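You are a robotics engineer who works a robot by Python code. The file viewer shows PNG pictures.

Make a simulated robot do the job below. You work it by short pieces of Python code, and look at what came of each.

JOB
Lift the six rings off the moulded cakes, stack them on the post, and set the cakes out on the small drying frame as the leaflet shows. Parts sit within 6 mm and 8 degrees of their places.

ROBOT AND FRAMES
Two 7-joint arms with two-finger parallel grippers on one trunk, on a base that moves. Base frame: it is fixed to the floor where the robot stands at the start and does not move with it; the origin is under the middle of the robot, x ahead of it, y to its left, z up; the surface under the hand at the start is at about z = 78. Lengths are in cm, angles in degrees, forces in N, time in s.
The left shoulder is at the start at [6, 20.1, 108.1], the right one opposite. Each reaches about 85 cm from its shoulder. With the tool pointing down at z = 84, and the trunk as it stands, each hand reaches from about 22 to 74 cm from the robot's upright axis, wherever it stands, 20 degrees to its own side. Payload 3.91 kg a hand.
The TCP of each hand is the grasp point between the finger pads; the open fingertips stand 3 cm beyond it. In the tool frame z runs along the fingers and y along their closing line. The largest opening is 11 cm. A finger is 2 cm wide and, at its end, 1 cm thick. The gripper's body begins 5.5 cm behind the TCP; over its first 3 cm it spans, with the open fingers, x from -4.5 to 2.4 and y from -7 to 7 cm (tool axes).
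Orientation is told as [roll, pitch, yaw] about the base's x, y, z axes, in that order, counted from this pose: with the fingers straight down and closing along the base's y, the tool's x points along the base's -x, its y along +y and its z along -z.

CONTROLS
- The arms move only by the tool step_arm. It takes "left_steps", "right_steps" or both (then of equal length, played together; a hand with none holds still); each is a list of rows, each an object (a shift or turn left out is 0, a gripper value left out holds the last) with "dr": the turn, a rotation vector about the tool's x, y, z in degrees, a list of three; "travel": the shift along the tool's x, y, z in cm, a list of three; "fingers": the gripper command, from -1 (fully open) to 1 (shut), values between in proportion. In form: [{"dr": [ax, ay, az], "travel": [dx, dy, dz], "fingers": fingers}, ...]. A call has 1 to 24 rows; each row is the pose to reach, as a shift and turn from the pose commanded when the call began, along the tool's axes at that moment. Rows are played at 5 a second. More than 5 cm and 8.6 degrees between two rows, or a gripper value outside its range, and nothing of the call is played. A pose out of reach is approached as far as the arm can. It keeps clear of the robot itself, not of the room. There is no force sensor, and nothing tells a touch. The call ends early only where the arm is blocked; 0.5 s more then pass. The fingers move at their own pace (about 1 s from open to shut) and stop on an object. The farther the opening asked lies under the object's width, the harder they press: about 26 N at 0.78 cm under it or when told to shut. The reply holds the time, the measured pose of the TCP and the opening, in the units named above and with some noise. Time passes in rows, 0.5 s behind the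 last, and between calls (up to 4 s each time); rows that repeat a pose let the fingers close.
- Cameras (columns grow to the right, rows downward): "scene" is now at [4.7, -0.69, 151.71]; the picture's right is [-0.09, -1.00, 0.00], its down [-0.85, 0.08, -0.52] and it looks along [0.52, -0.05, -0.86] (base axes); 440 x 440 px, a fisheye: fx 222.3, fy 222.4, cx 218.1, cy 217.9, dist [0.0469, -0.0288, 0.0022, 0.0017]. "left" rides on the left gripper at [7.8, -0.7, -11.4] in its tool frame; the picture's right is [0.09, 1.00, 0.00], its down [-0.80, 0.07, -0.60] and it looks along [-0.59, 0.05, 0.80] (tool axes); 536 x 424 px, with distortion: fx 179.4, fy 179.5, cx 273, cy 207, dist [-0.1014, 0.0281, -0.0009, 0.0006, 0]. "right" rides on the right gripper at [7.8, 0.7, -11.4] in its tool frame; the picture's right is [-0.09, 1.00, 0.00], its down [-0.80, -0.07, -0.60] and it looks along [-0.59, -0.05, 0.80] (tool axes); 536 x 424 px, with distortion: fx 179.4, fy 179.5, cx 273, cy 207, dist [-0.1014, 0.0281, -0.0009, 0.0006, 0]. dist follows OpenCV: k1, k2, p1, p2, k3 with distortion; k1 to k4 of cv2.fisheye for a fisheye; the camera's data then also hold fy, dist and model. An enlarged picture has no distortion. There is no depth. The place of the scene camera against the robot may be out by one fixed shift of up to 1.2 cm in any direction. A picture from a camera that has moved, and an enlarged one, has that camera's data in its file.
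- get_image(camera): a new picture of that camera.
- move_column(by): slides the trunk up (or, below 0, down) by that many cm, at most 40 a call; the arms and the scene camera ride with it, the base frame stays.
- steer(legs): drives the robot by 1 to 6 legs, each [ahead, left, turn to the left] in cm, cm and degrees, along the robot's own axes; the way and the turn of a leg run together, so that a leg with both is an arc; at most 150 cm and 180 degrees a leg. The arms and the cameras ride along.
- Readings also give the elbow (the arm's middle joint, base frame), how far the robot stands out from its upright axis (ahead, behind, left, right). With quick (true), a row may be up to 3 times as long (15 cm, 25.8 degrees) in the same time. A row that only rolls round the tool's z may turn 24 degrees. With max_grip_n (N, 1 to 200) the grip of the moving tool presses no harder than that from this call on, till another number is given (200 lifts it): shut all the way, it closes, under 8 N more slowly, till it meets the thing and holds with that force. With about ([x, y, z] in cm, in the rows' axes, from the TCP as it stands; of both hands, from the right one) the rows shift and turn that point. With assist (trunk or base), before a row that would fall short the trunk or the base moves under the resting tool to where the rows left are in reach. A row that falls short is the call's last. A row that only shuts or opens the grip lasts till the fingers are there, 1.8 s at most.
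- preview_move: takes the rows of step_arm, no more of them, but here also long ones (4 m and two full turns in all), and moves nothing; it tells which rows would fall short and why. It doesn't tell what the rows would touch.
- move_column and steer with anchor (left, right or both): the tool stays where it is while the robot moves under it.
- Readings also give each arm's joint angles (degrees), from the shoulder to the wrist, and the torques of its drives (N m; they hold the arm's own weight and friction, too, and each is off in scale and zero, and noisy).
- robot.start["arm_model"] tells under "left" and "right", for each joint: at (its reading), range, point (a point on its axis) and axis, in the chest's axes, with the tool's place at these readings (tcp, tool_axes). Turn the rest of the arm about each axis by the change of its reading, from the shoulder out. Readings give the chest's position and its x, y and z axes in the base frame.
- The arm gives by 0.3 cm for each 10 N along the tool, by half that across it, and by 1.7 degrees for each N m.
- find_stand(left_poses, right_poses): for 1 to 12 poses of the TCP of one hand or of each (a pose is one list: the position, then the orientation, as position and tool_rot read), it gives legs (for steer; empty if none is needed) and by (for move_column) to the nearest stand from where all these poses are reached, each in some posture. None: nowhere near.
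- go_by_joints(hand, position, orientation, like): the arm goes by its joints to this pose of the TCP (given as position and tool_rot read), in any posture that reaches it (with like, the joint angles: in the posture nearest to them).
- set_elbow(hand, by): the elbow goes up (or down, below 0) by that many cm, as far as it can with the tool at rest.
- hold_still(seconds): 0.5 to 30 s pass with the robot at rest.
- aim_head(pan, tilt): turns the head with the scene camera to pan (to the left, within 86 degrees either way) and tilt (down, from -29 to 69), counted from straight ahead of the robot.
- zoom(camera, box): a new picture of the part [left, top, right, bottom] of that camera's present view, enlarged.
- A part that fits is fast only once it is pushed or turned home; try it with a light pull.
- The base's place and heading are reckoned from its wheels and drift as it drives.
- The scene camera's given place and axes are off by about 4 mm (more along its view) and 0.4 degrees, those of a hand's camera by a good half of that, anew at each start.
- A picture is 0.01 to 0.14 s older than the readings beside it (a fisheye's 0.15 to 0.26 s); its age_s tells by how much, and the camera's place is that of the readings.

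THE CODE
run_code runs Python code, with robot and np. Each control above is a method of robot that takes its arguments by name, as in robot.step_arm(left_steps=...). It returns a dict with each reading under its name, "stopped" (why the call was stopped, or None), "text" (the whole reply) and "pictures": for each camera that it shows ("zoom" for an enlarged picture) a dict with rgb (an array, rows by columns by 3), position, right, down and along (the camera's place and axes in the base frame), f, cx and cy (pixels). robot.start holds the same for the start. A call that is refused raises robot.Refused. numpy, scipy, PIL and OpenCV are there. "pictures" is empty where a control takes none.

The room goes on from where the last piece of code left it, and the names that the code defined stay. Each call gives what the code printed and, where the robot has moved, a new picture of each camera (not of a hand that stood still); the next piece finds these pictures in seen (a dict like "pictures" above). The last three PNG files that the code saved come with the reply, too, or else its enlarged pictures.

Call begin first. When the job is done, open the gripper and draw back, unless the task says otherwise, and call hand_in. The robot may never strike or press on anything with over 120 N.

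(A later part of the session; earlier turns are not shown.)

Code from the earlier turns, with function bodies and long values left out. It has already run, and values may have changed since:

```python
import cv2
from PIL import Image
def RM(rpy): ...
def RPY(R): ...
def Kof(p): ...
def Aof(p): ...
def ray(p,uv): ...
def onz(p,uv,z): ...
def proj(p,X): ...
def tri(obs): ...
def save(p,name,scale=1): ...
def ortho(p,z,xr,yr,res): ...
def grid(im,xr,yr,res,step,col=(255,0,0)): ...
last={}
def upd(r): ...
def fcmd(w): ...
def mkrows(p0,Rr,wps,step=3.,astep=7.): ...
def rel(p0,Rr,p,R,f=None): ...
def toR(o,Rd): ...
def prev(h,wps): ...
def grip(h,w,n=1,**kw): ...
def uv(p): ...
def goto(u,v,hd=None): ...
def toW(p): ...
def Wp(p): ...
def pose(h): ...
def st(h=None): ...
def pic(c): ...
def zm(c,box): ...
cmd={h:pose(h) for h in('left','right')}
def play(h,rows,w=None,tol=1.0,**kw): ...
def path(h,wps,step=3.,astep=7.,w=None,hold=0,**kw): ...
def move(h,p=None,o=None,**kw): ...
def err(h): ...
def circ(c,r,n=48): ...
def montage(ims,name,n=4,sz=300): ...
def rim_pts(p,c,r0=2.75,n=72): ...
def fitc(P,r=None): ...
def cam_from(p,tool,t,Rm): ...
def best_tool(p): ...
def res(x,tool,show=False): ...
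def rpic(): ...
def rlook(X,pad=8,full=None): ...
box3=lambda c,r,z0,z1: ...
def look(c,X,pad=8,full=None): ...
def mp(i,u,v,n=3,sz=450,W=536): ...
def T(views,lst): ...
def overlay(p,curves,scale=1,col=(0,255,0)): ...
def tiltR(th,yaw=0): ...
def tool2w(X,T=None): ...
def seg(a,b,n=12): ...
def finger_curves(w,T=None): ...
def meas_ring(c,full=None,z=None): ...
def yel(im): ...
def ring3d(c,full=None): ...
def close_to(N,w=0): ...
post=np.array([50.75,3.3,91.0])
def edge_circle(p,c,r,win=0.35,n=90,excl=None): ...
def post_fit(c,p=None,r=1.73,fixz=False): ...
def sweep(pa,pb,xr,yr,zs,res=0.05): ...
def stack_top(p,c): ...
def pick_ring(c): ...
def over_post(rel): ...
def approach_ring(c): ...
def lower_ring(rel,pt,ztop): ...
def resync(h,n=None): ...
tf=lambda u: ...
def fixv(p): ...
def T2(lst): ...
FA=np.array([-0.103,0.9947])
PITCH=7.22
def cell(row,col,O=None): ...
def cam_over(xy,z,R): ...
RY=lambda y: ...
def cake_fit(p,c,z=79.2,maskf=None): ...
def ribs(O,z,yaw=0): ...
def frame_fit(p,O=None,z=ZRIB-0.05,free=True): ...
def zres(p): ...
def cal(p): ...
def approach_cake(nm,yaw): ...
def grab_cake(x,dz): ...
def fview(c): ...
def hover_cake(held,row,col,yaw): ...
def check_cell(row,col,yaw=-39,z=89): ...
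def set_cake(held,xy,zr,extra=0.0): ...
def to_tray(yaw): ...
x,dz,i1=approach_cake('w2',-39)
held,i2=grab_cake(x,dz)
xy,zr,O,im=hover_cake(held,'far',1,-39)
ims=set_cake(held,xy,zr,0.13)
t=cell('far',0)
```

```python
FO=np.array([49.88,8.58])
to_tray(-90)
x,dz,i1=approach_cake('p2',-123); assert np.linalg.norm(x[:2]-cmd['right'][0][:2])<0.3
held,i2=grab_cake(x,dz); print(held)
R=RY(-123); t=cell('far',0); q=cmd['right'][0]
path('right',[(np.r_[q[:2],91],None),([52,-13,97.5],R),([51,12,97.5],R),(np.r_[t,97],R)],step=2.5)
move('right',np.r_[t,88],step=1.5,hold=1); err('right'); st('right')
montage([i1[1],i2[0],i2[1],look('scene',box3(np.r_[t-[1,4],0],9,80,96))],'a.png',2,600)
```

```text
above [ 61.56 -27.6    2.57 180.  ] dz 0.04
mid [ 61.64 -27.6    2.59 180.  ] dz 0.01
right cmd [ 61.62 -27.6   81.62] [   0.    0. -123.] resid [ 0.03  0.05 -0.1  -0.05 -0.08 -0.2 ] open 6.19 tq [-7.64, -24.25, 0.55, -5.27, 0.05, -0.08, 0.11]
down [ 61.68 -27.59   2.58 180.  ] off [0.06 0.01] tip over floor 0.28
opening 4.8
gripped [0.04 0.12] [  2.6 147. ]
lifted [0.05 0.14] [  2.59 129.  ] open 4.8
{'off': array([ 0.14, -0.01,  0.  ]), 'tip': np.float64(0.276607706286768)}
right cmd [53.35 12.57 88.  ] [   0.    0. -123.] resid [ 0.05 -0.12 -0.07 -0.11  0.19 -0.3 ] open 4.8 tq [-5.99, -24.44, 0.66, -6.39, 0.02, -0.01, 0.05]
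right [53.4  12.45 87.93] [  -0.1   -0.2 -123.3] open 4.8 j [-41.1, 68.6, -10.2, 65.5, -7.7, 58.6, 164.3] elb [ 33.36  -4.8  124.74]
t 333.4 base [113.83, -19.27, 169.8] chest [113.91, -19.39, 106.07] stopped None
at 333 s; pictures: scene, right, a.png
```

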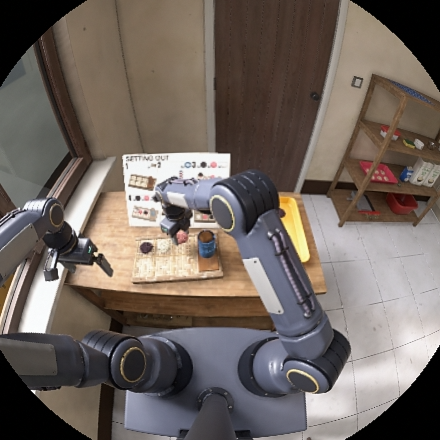

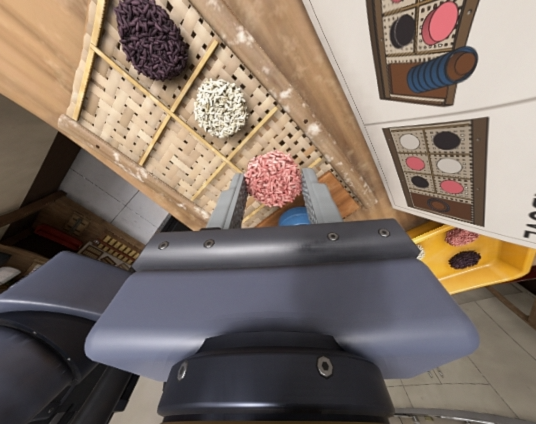

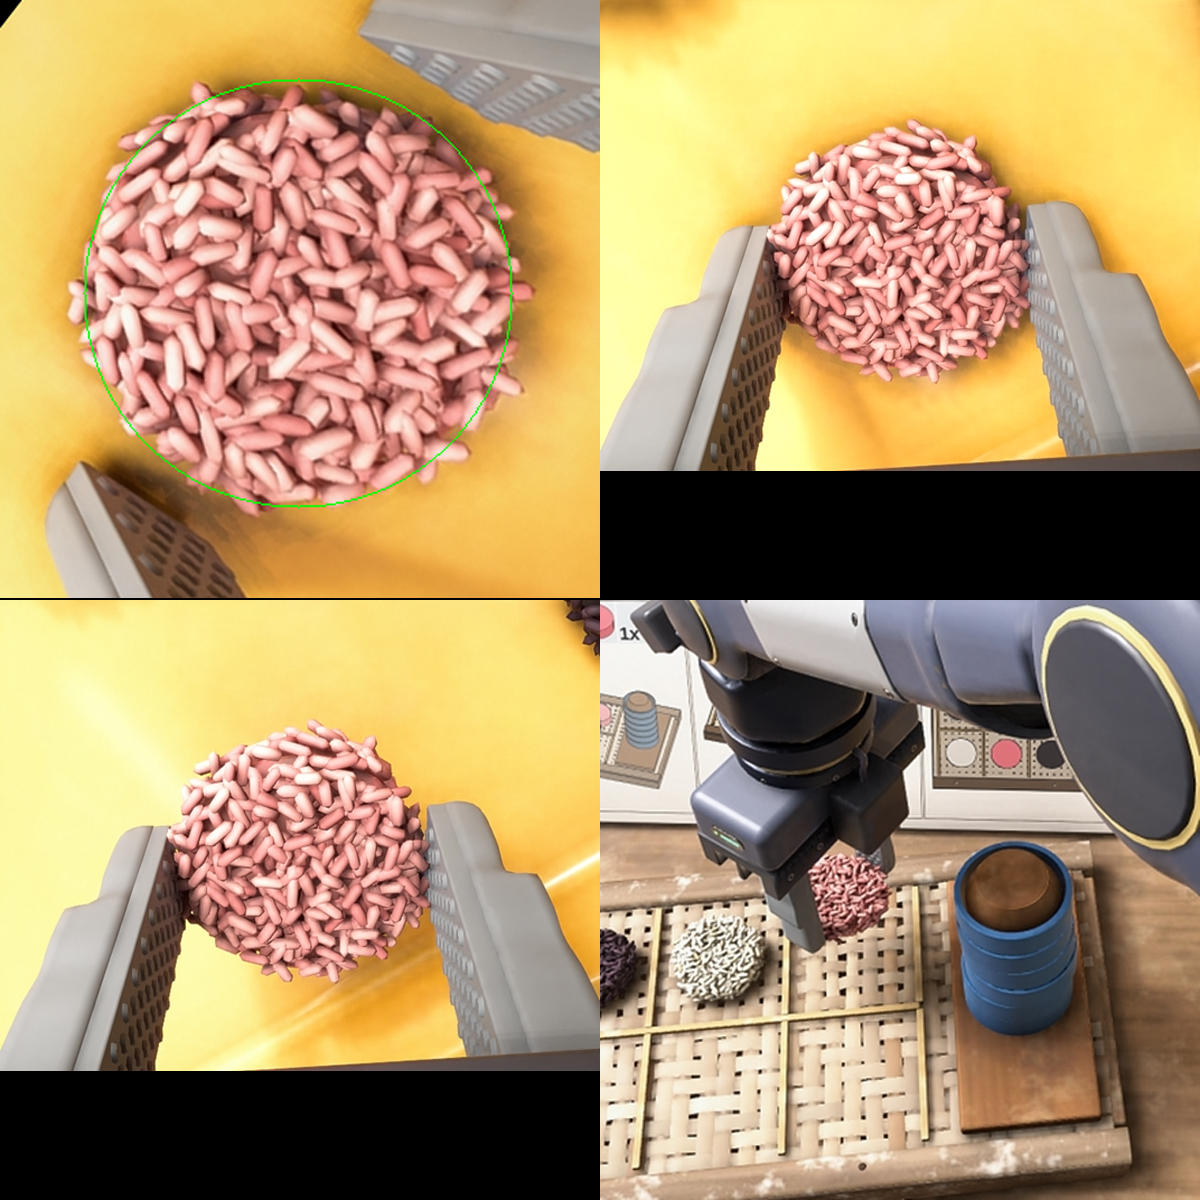

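```python
def fview(c):
    R=cmd['right'][1]; return rlook(np.array([np.r_[c[:2],80]+R@[a,b,0] for a in(-4,10) for b in(-8,8)]),pad=4)
def hover2(held,row,col):
    R=cmd['right'][1]; o=(R@held['off'])[:2]; t=cell(row,col)
    move('right',np.r_[t-o,85.5],R,step=1.2,hold=1); err('right')
    p=fview(t); O,z,yw,sc_=frame_fit(p); print('hover fit',O,round(z,2),round(yw,2),round(sc_,1),'dz',round(zres(p),2))
    assert sc_>4 and np.linalg.norm(O-FO)<0.6 and abs(z-79.92)<0.5
    t=cell(row,col,O); move('right',np.r_[t-o,z-0.42+3+held['tip']+0.8],R,step=0.6,hold=1)
    p=fview(t); O,z,yw,sc_=frame_fit(p,O,z); t=cell(row,col,O); print('low fit',O,round(z,2),round(yw,2),round(sc_,1),'dz',round(zres(p),2),'off',t-o-cmd['right'][0][:2])
    assert sc_>4 and np.linalg.norm(O-FO)<0.6 and abs(z-79.92)<0.5
    return t-o,z,O,overlay(p,[ribs(O,z,yw)[::3],circ(np.r_[t,z-0.42],2.45)],1.5,(255,0,0))
xy,zr,O,im=hover2(held,'far',0)
montage([im,look('scene',box3(np.r_[xy-[1,4],0],9,80,93))],'a.png',2,750)
```

```text
right cmd [53.28 12.44 85.5 ] [   0.    0. -123.] resid [ 0.07  0.17 -0.06 -0.14 -0.03 -0.2 ] open 4.8 tq [-5.42, -24.79, 0.33, -6.54, 0.06, 0.0, 0.02]
hover fit [49.83  8.51] 80.03 0.24 6.5 dz 0.01
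low fit [49.67  8.51] 80.01 0.28 6.3 dz 0.06 off [-0.16  0.01]
at 335 s; pictures: scene, right, a.png
```

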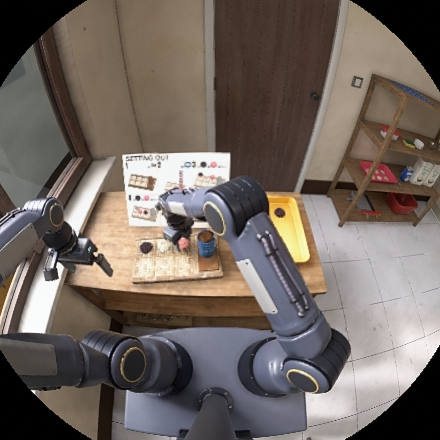

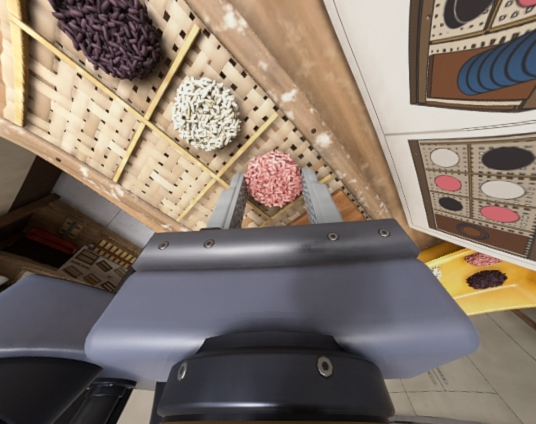

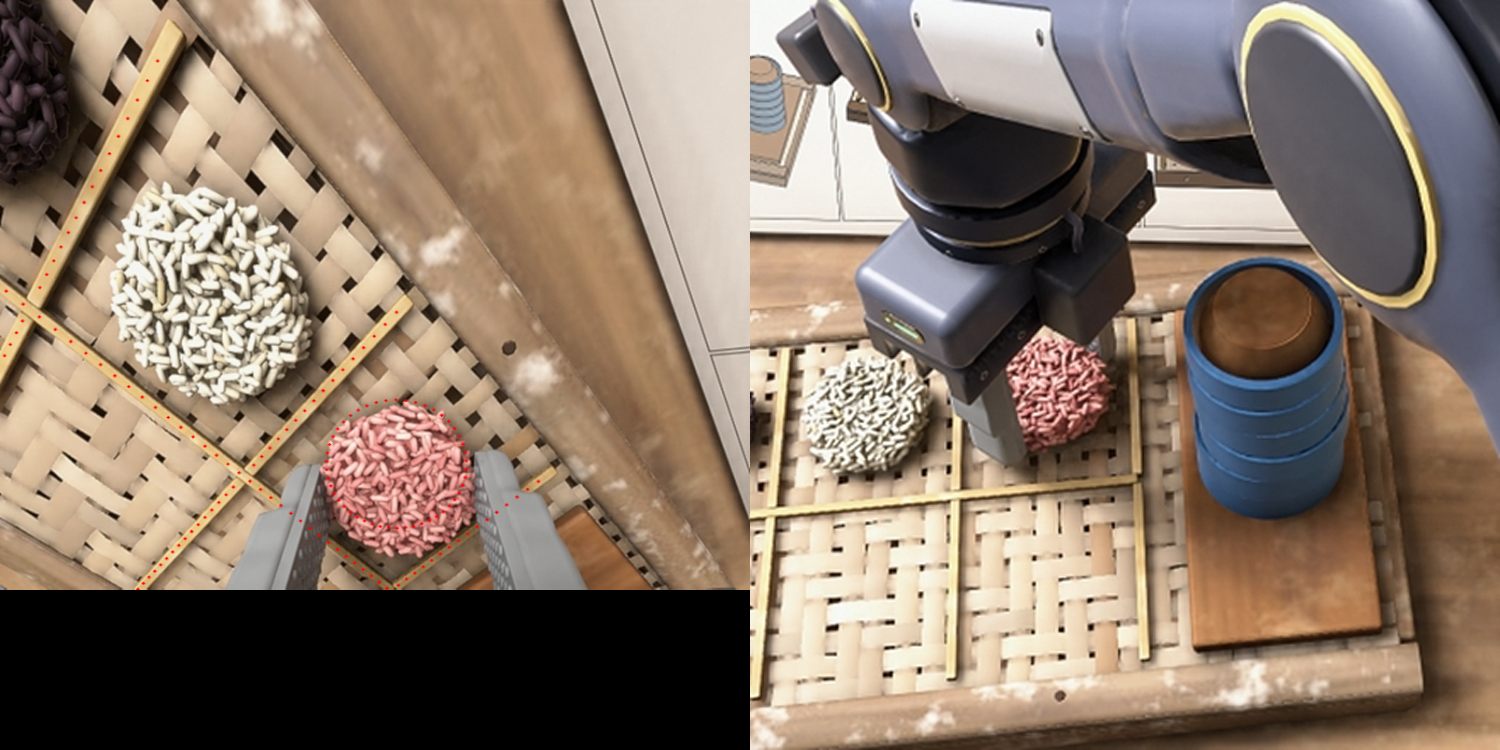

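```python
def set_cake(held,xy,zr,extra=0.12):
    xy=cmd['right'][0][:2]+0.75*(xy-cmd['right'][0][:2])
    move('right',np.r_[xy,zr-0.37+3+held['tip']+extra],step=0.2,hold=2); err('right')
    c=cmd['right'][0]; a=rlook(circ(c-[0,0,2.7],4.2))
    grip('right',5.65,n=3); print('open',last['right_opening']); b=rlook(circ(c-[0,0,2.7],4.2))
    move('right',c+[0,0,3],step=1.0); move('right',np.r_[c[:2],97],step=2.5)
    return [a,b]
ims=set_cake(held,xy,zr); ims.append(check_cell('far',0,-39,96.5)); montage(ims,'a.png',3,536)
```

```text
right cmd [53.11 12.38 83.03] [   0.    0. -123.] resid [ 0.18 -0.    0.03 -0.14 -0.03 -0.2 ] open 4.78 tq [-5.1, -21.64, 0.32, -5.17, 0.04, 0.03, 0.01]
open 5.65
check fit [49.61  8.65] 80.0 0.24 19.5
at 344 s; pictures: scene, right, a.png
```

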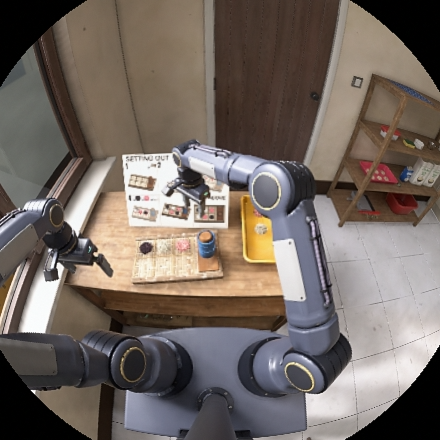

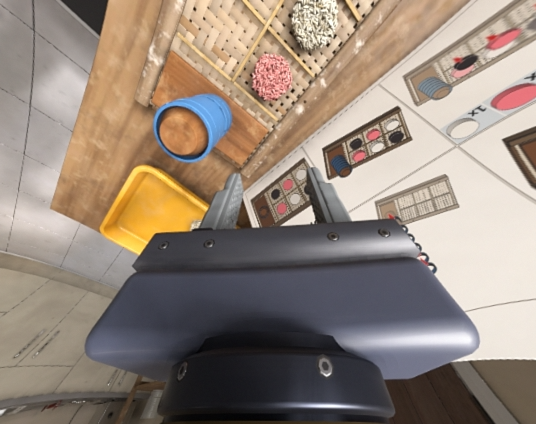

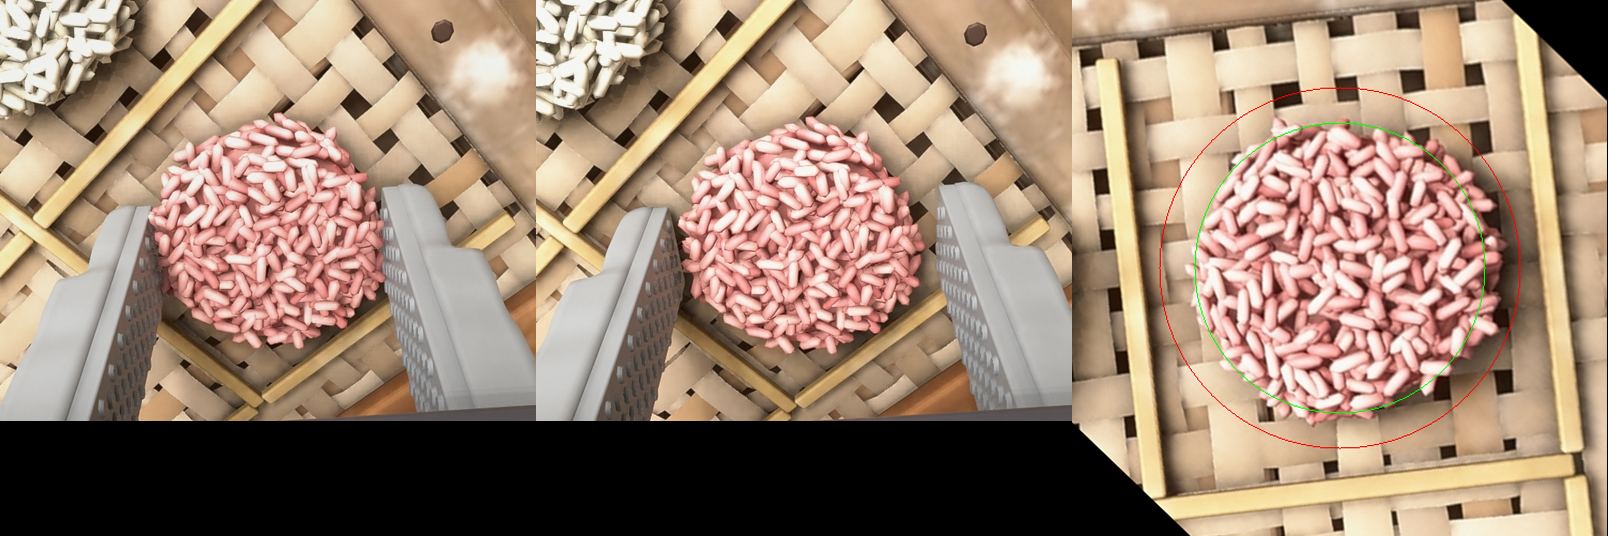

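```python
FO=np.array([49.8,8.58])
cmd['left']=pose('left'); move('left',[25,41,106],[0,0,0]); st('left'); print(last['stands out'])
to_tray(-39)
x,dz,i1=approach_cake('w1',-39); assert np.linalg.norm(x[:2]-cmd['right'][0][:2])<0.3
held,i2=grab_cake(x,dz); print(held)
def carry(row,col):
    R=cmd['right'][1]; t=cell(row,col); q=cmd['right'][0]
    path('right',[(np.r_[q[:2],91],None),([52,-13,97.5],R),([48,12,97.5],R),(np.r_[t,97],R)],step=2.5)
    move('right',np.r_[t,88],step=1.8)
carry('near',2); xy,zr,O,im=hover2(held,'near',2)
montage([i1[1],i2[0],i2[1],im],'a.png',2,600)
```

```text
left [ 25.05  41.11 106.09] [0. 0. 0.] open 11.0 j [-0.2, -22.2, -27.6, 119.0, -29.3, 73.4, -19.8] elb [ -3.31  30.87 135.45]
t 345.4 base [113.83, -19.27, 169.8] chest [113.89, -19.44, 106.15] stopped None
[60.9, 28.7, 48.2, 29.5]
above [ 62.03 -18.31   2.51 180.  ] dz 0.03
mid [ 62.09 -18.25   2.52 180.  ] dz 0.06
right cmd [ 62.07 -18.27  81.57] [  0.   0. -39.] resid [ 0.08 -0.04  0.05 -0.19 -0.23 -0.1 ] open 6.21 tq [-7.12, -23.08, 1.64, -5.63, 0.04, 0.0, 0.01]
down [ 62.14 -18.29   2.55 180.  ] off [ 0.07 -0.02] tip over floor 0.3
opening 4.79
gripped [0.03 0.01] [  2.56 144.  ]
lifted [0.01 0.02] [  2.56 140.  ] open 4.79
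{'off': array([0.  , 0.01, 0.  ]), 'tip': np.float64(0.29952074825251884)}
right cmd [44.1  26.13 85.5 ] [  0.   0. -39.] resid [ 0.23  0.05 -0.04 -0.01  0.14  0.  ] open 4.79 tq [-5.1, -27.23, 1.35, -6.04, 0.06, -0.08, 0.1]
hover fit [49.76  8.51] 79.89 0.15 9.6 dz -0.03
low fit [49.72  8.58] 80.03 0.18 10.1 dz 0.0 off [-0.03  0.07]
at 367 s; pictures: scene, right, left, a.png
```

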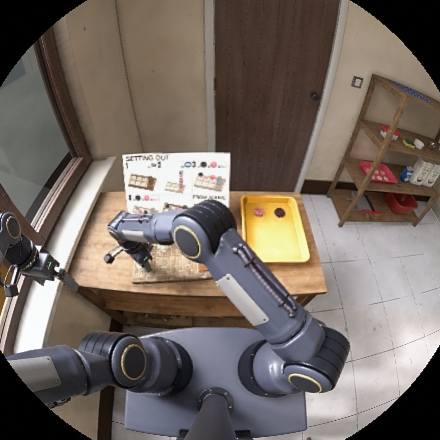

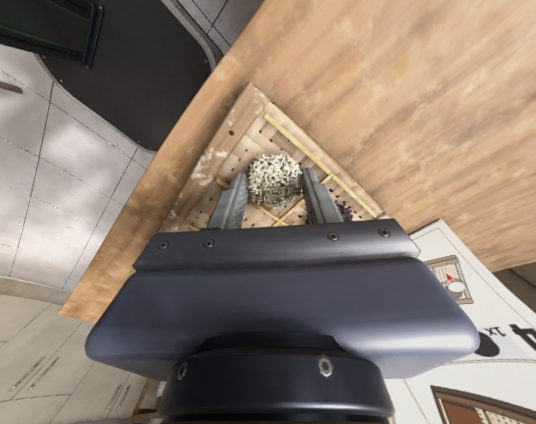

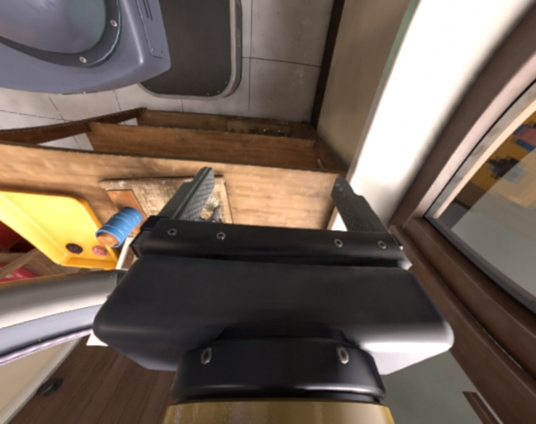

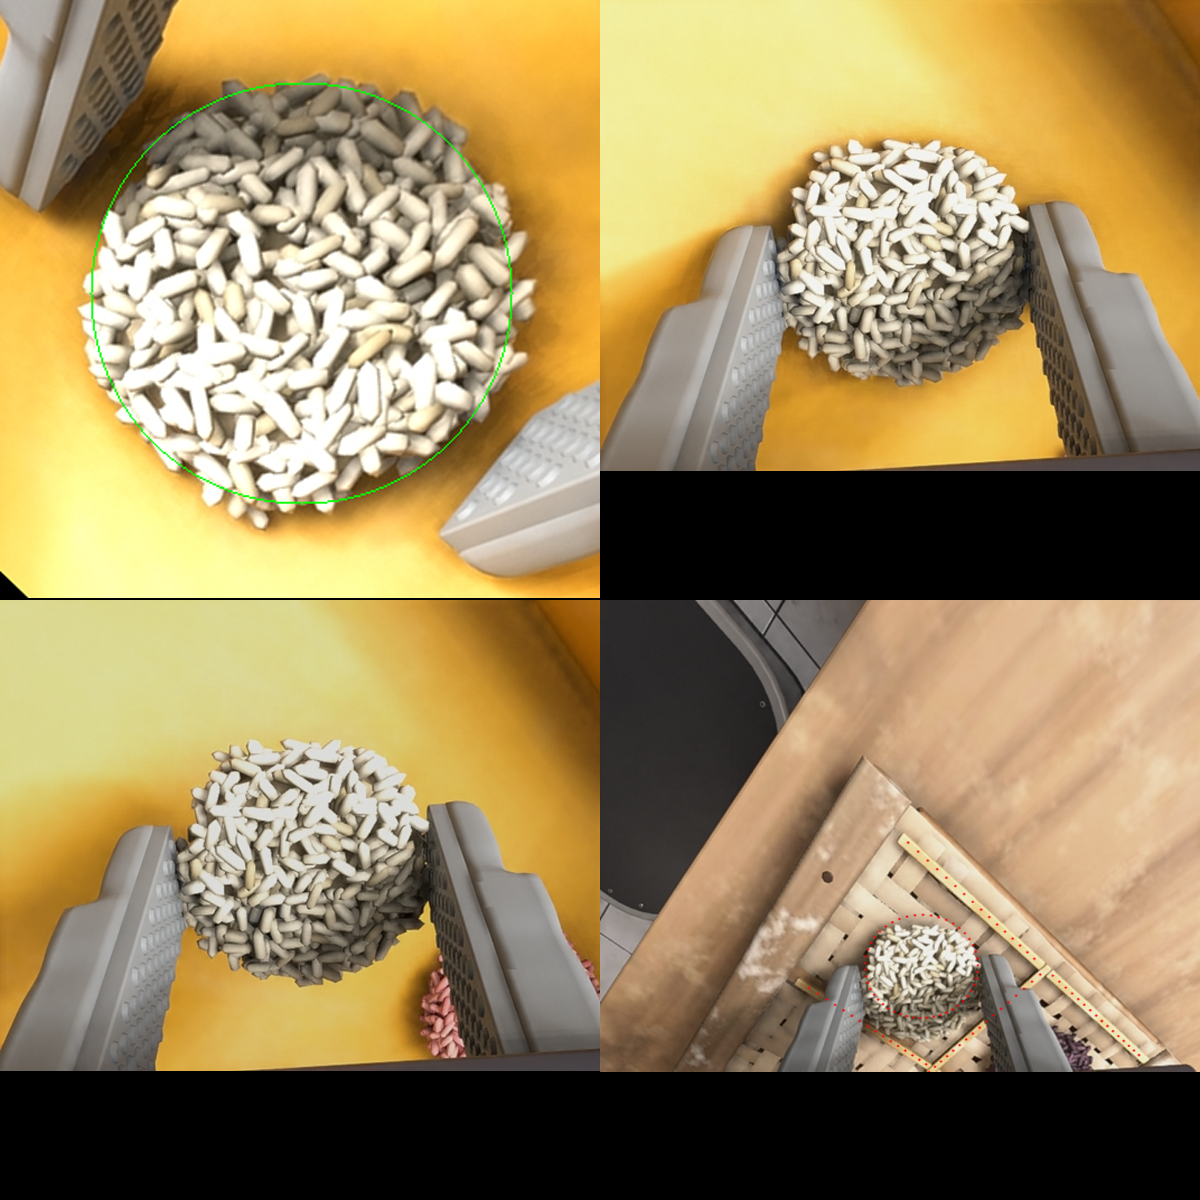

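```python
ims=set_cake(held,xy,zr,0.08); ims.append(check_cell('near',2,-39,92)); montage(ims,'a.png',3,536)
prev('right',[([52,10,97.5],RY(-39)),([52,-14,97.5],RY(-39)),([71.3,-18.7,90],RY(-39)),([71.5,-18.7,81.4],RY(-39)),([71.3,-18.7,91],RY(-39)),([71.3,-27.7,90],RY(-39)),([71.5,-27.7,81.4],RY(-39)),([71.3,-27.7,91],RY(-39))])
```

```text
right cmd [44.03 26.12 83.04] [  0.   0. -39.] resid [-0.03 -0.03  0.18 -0.01  0.14  0.  ] open 4.79 tq [-4.97, -24.89, 1.26, -5.79, 0.08, -0.11, 0.06]
open 5.67
check fit [49.78  8.46] 80.03 0.27 14.7
every row is in reach
at 373 s; pictures: scene, right, a.png
```

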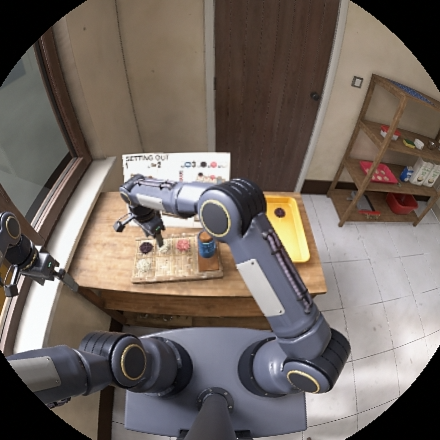

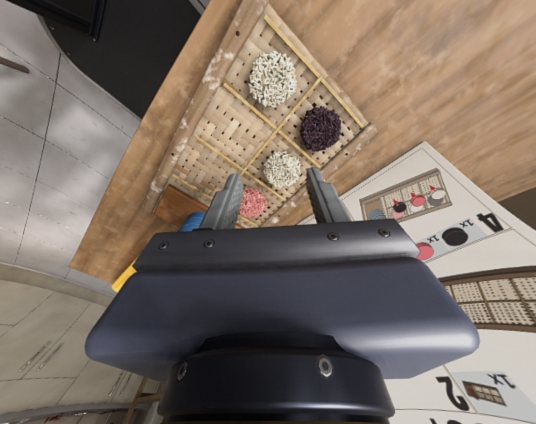

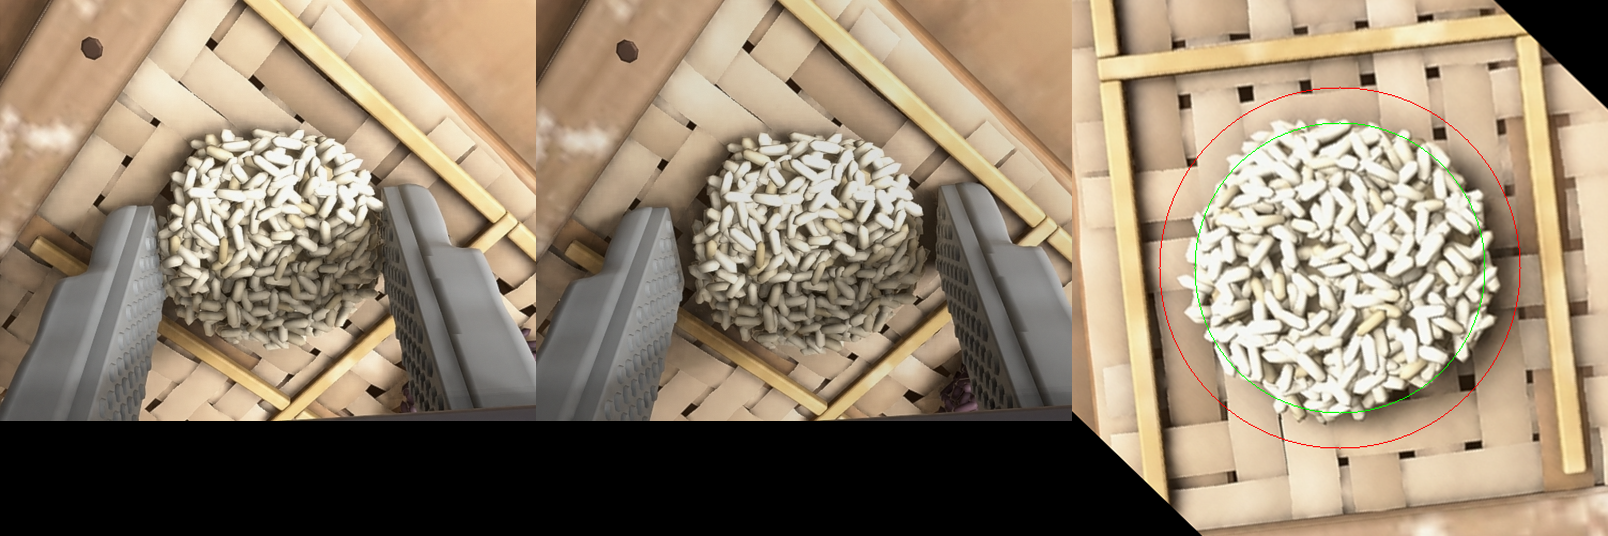

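```python
to_tray(-39); move('right',[58,-21,93])
x,dz,i1=approach_cake('p1',-39); assert np.linalg.norm(x[:2]-cmd['right'][0][:2])<0.3
held,i2=grab_cake(x,dz); print(held)
def carry(row,col):
    R=cmd['right'][1]; t=cell(row,col); q=cmd['right'][0]
    path('right',[(np.r_[q[:2],90],None),([57,-21,94],R),([52,-13,97.5],R),([48,10,97.5],R),(np.r_[t,97],R)],step=2.5)
    move('right',np.r_[t,88],step=1.8)
carry('near',1); xy,zr,O,im=hover2(held,'near',1)
montage([i1[1],i2[0],i2[1],im],'a.png',2,600)
```

```text
above [ 71.11 -18.65   2.58 180.  ] dz 0.11
mid [ 71.15 -18.63   2.6  180.  ] dz 0.08
right cmd [ 71.14 -18.64  81.55] [  0.   0. -39.] resid [ 0.11 -0.08  0.   -0.14 -0.01 -0.  ] open 6.17 tq [-8.6, -27.72, 1.12, -6.33, 0.04, 0.03, 0.07]
down [ 71.15 -18.63   2.6  180.  ] off [0.01 0.01] tip over floor 0.23
opening 4.79
gripped [-0.04 -0.01] [  2.61 148.  ]
lifted [-0.03 -0.  ] [  2.58 139.  ] open 4.79
{'off': array([ 0.02, -0.01,  0.  ]), 'tip': np.float64(0.23058130699986634)}
right cmd [44.87 18.95 85.5 ] [  0.   0. -39.] resid [-0.07 -0.01  0.03 -0.06 -0.08 -0.1 ] open 4.79 tq [-5.19, -24.78, 1.36, -5.46, -0.02, -0.04, 0.12]
hover fit [49.82  8.54] 80.02 0.11 10.3 dz 0.03
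low fit [49.7   8.55] 80.12 0.15 10.6 dz -0.13 off [-0.13  0.01]
at 398 s; pictures: scene, right, a.png
```

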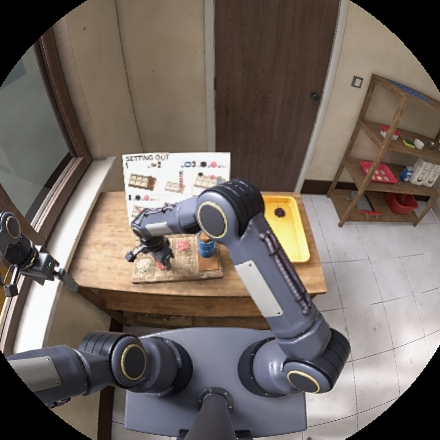

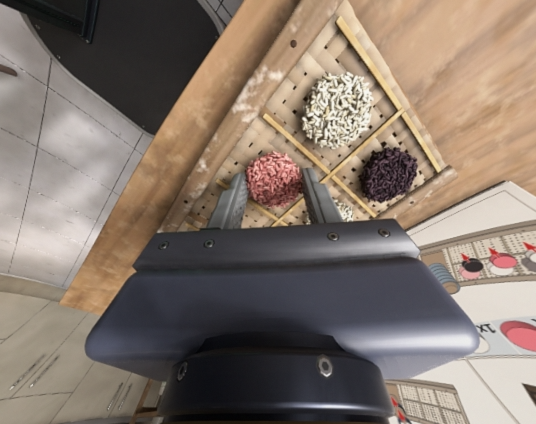

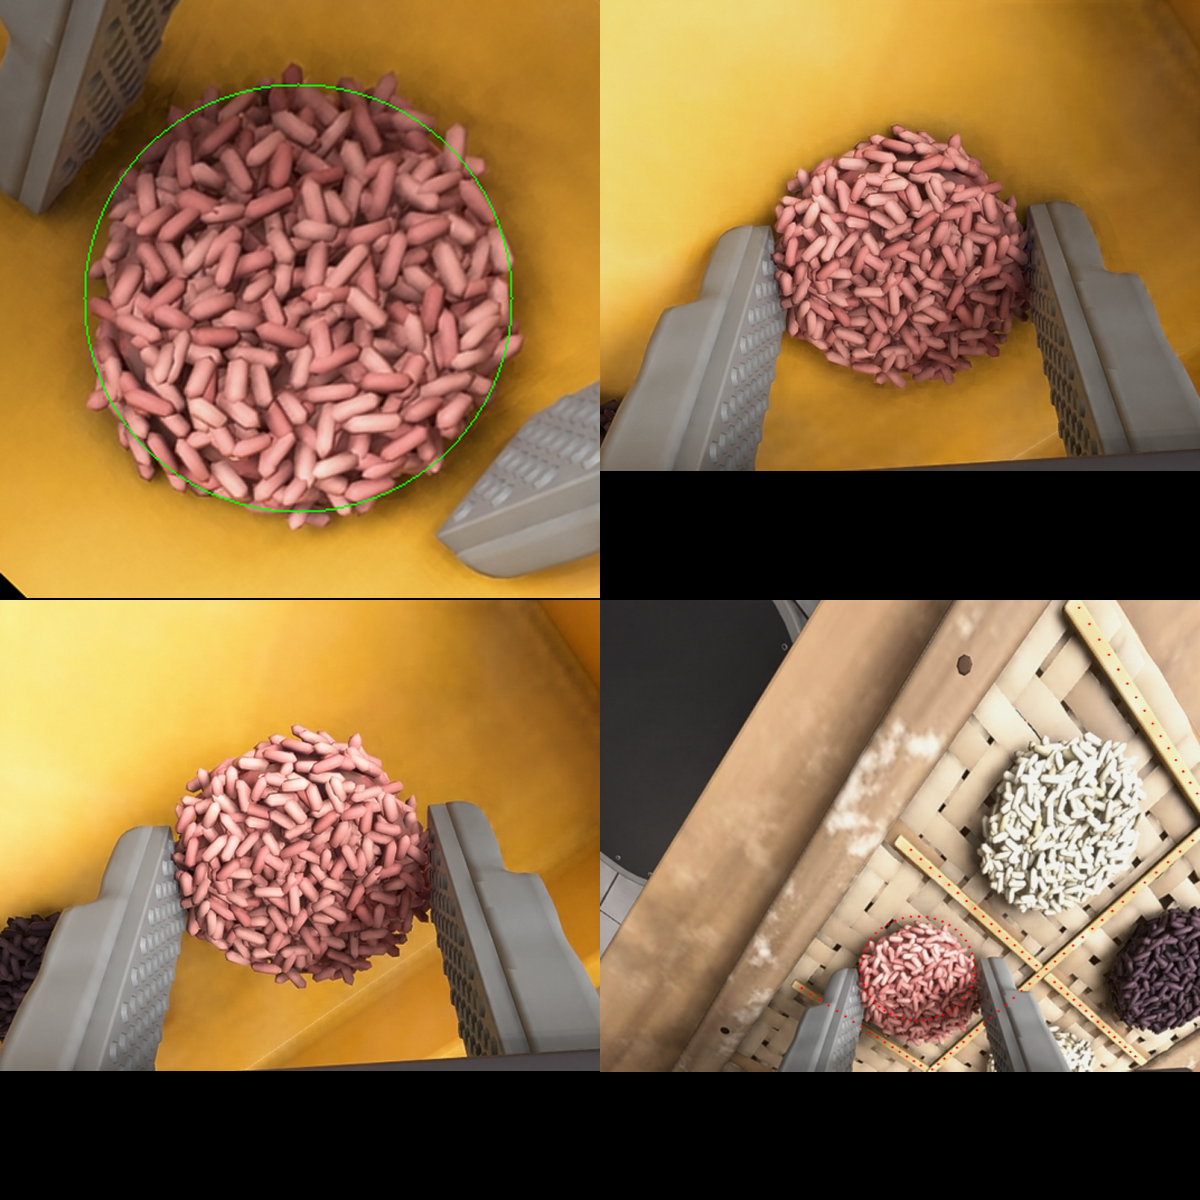

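```python
ims=set_cake(held,xy,zr,0.08); ims.append(check_cell('near',1,-39,95)); montage(ims,'b.png',3,536)
to_tray(-45); move('right',[58,-24,93])
x,dz,i1=approach_cake('k2',-45); assert np.linalg.norm(x[:2]-cmd['right'][0][:2])<0.3
held,i2=grab_cake(x,dz); print(held)
carry('near',0); xy,zr,O,im=hover2(held,'near',0)
montage([i1[1],i2[1],im,look('scene',box3(np.r_[xy+[1,-4],0],9,80,93))],'a.png',2,600)
```

```text
right cmd [44.8  18.91 83.06] [  0.   0. -39.] resid [ 0.18 -0.05  0.15 -0.06 -0.08 -0.1 ] open 4.79 tq [-5.06, -23.55, 1.49, -4.57, 0.1, -0.06, 0.04]
open 5.69
check fit [49.76  8.55] 80.05 0.22 11.9
above [ 70.8  -27.81   2.51 180.  ] dz -0.04
mid [ 70.78 -27.84   2.53 180.  ] dz 0.02
right cmd [ 70.78 -27.83  81.61] [  0.   0. -45.] resid [ 0.16  0.04  0.13 -0.28  0.14 -0.2 ] open 6.18 tq [-8.15, -27.4, 0.9, -6.34, 0.03, -0.04, 0.07]
down [ 70.8  -27.84   2.54 180.  ] off [ 0.02 -0.01] tip over floor 0.35
opening 4.83
gripped [0.04 0.  ] [  2.55 150.  ]
lifted [ 0.03 -0.  ] [  2.54 142.  ] open 4.83
{'off': array([-0.02,  0.01,  0.  ]), 'tip': np.float64(0.3497685956962897)}
right cmd [45.57 11.79 85.5 ] [  0.   0. -45.] resid [ 0.01  0.06 -0.03 -0.14  0.14  0.1 ] open 4.83 tq [-5.35, -22.93, 1.38, -4.93, -0.01, -0.08, 0.11]
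hover fit [49.83  8.54] 80.01 0.1 15.0 dz 0.03
low fit [49.83  8.54] 80.01 0.12 11.4 dz 0.1 off [-0.   -0.01]
at 428 s; pictures: scene, right, b.png, a.png
```

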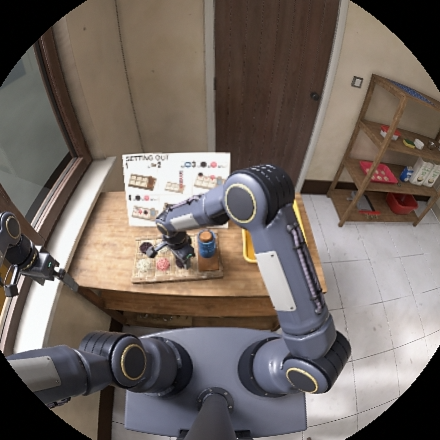

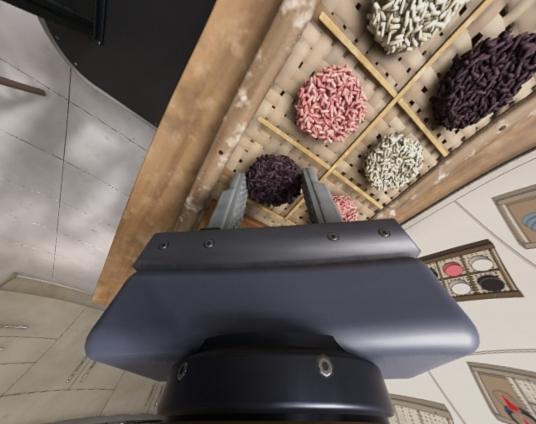

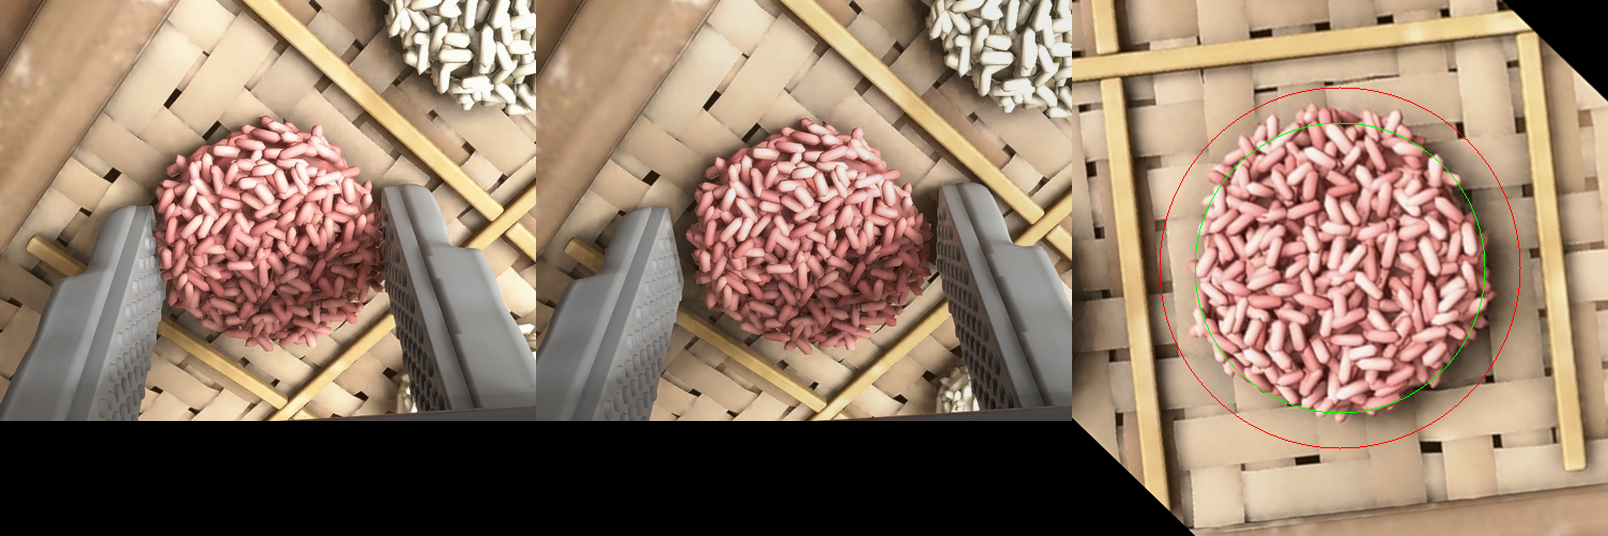

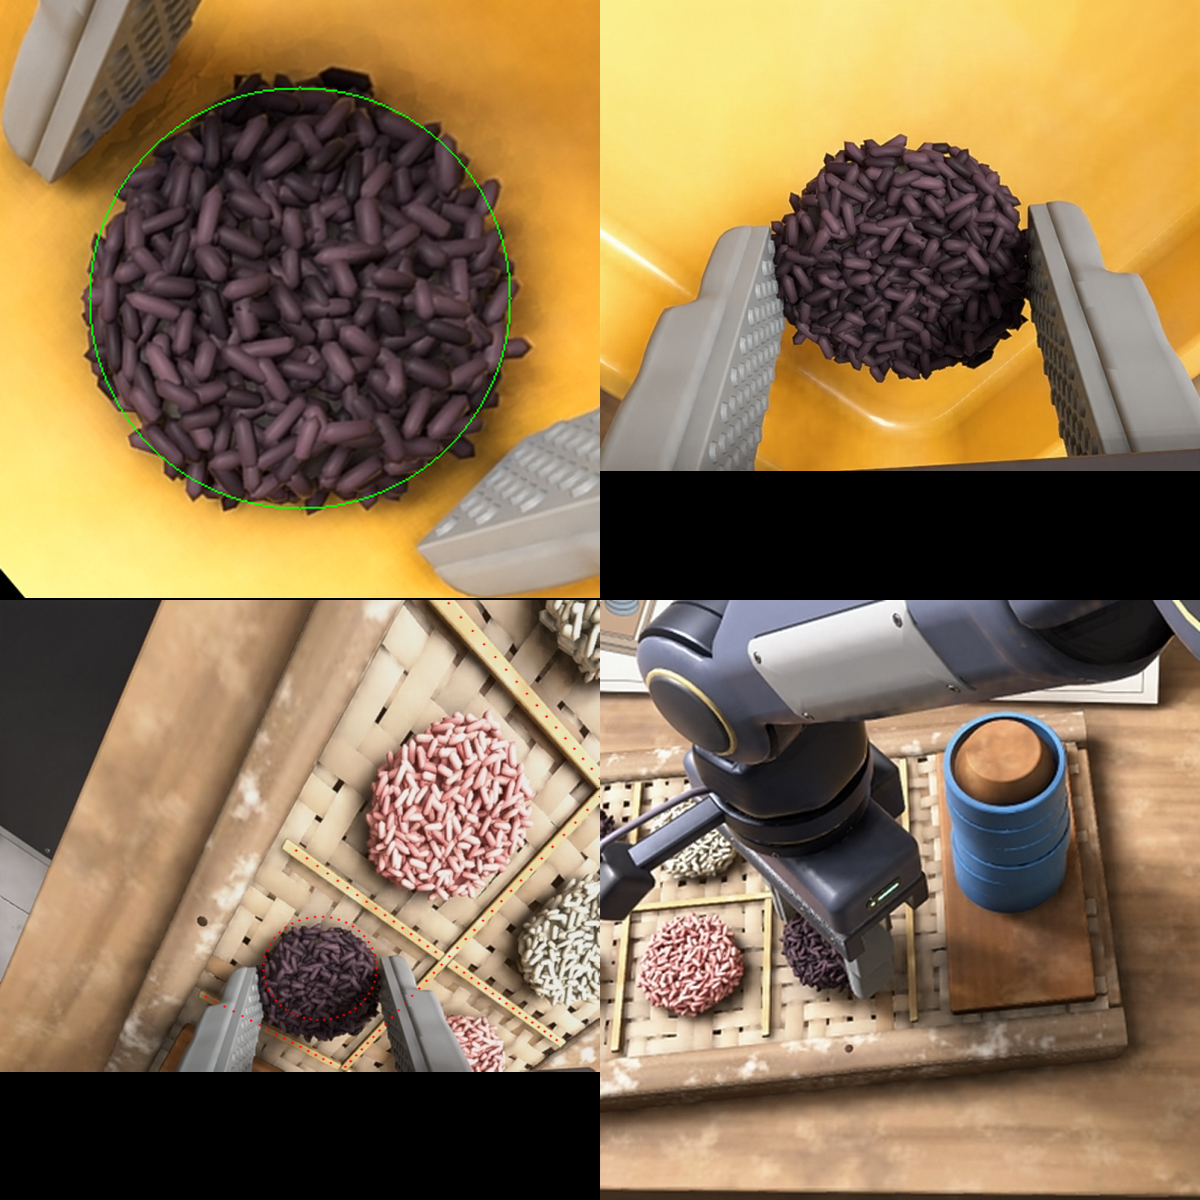

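```python
ims=set_cake(held,xy,zr,0.1); ims.append(check_cell('near',0,-39,97)); montage(ims,'b.png',3,536)
ctr=FO+FA*PITCH*1.5; move('right',cam_over(ctr,100,RY(0)),RY(0),hold=1)
p=rlook(np.array([[39,-2,80],[61,-2,80],[39,34,80],[61,34,80]]),pad=4); O,z,yw,sc_=frame_fit(p); print(O,z,yw,sc_)
xr,yr,res=(38,62),(-3,34),0.03
im=ortho(p,z+0.45,xr,yr,res).copy()
for row in('far','near'):
    for col in range(3):
        t=cell(row,col,O); u=(int((yr[1]-t[1])/res),int((xr[1]-t[0])/res)); cv2.circle(im,u,int(2.45/res),(0,255,0),1); cv2.circle(im,u,int(3.05/res),(255,0,0),1)
Image.fromarray(im).save('a.png')
path('right',[([50,10,101],None),([48,-16,100],RY(-45)),([50,-20,90],tiltR(55))],w=11,hold=1)
side=rlook(box3(post*[1,1,0],4.5,79,92),pad=5)
sc=look('scene',np.array([[38,-3,79],[62,-3,92],[38,35,79],[62,35,80]]),pad=3)
montage([side,sc],'c.png',2,800)
```

```text
right cmd [45.6  11.74 83.09] [  0.   0. -45.] resid [ 0.19 -0.02  0.17 -0.14  0.14  0.1 ] open 4.83 tq [-4.66, -19.97, 1.17, -4.43, 0.01, -0.05, 0.03]
open 5.6
check fit [49.8   8.64] 80.1 0.24 20.2
[49.69  8.67] 79.91492128551822 0.19585097931219253 7.708719923460543
at 441 s; pictures: scene, right, b.png, a.png, c.png
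```

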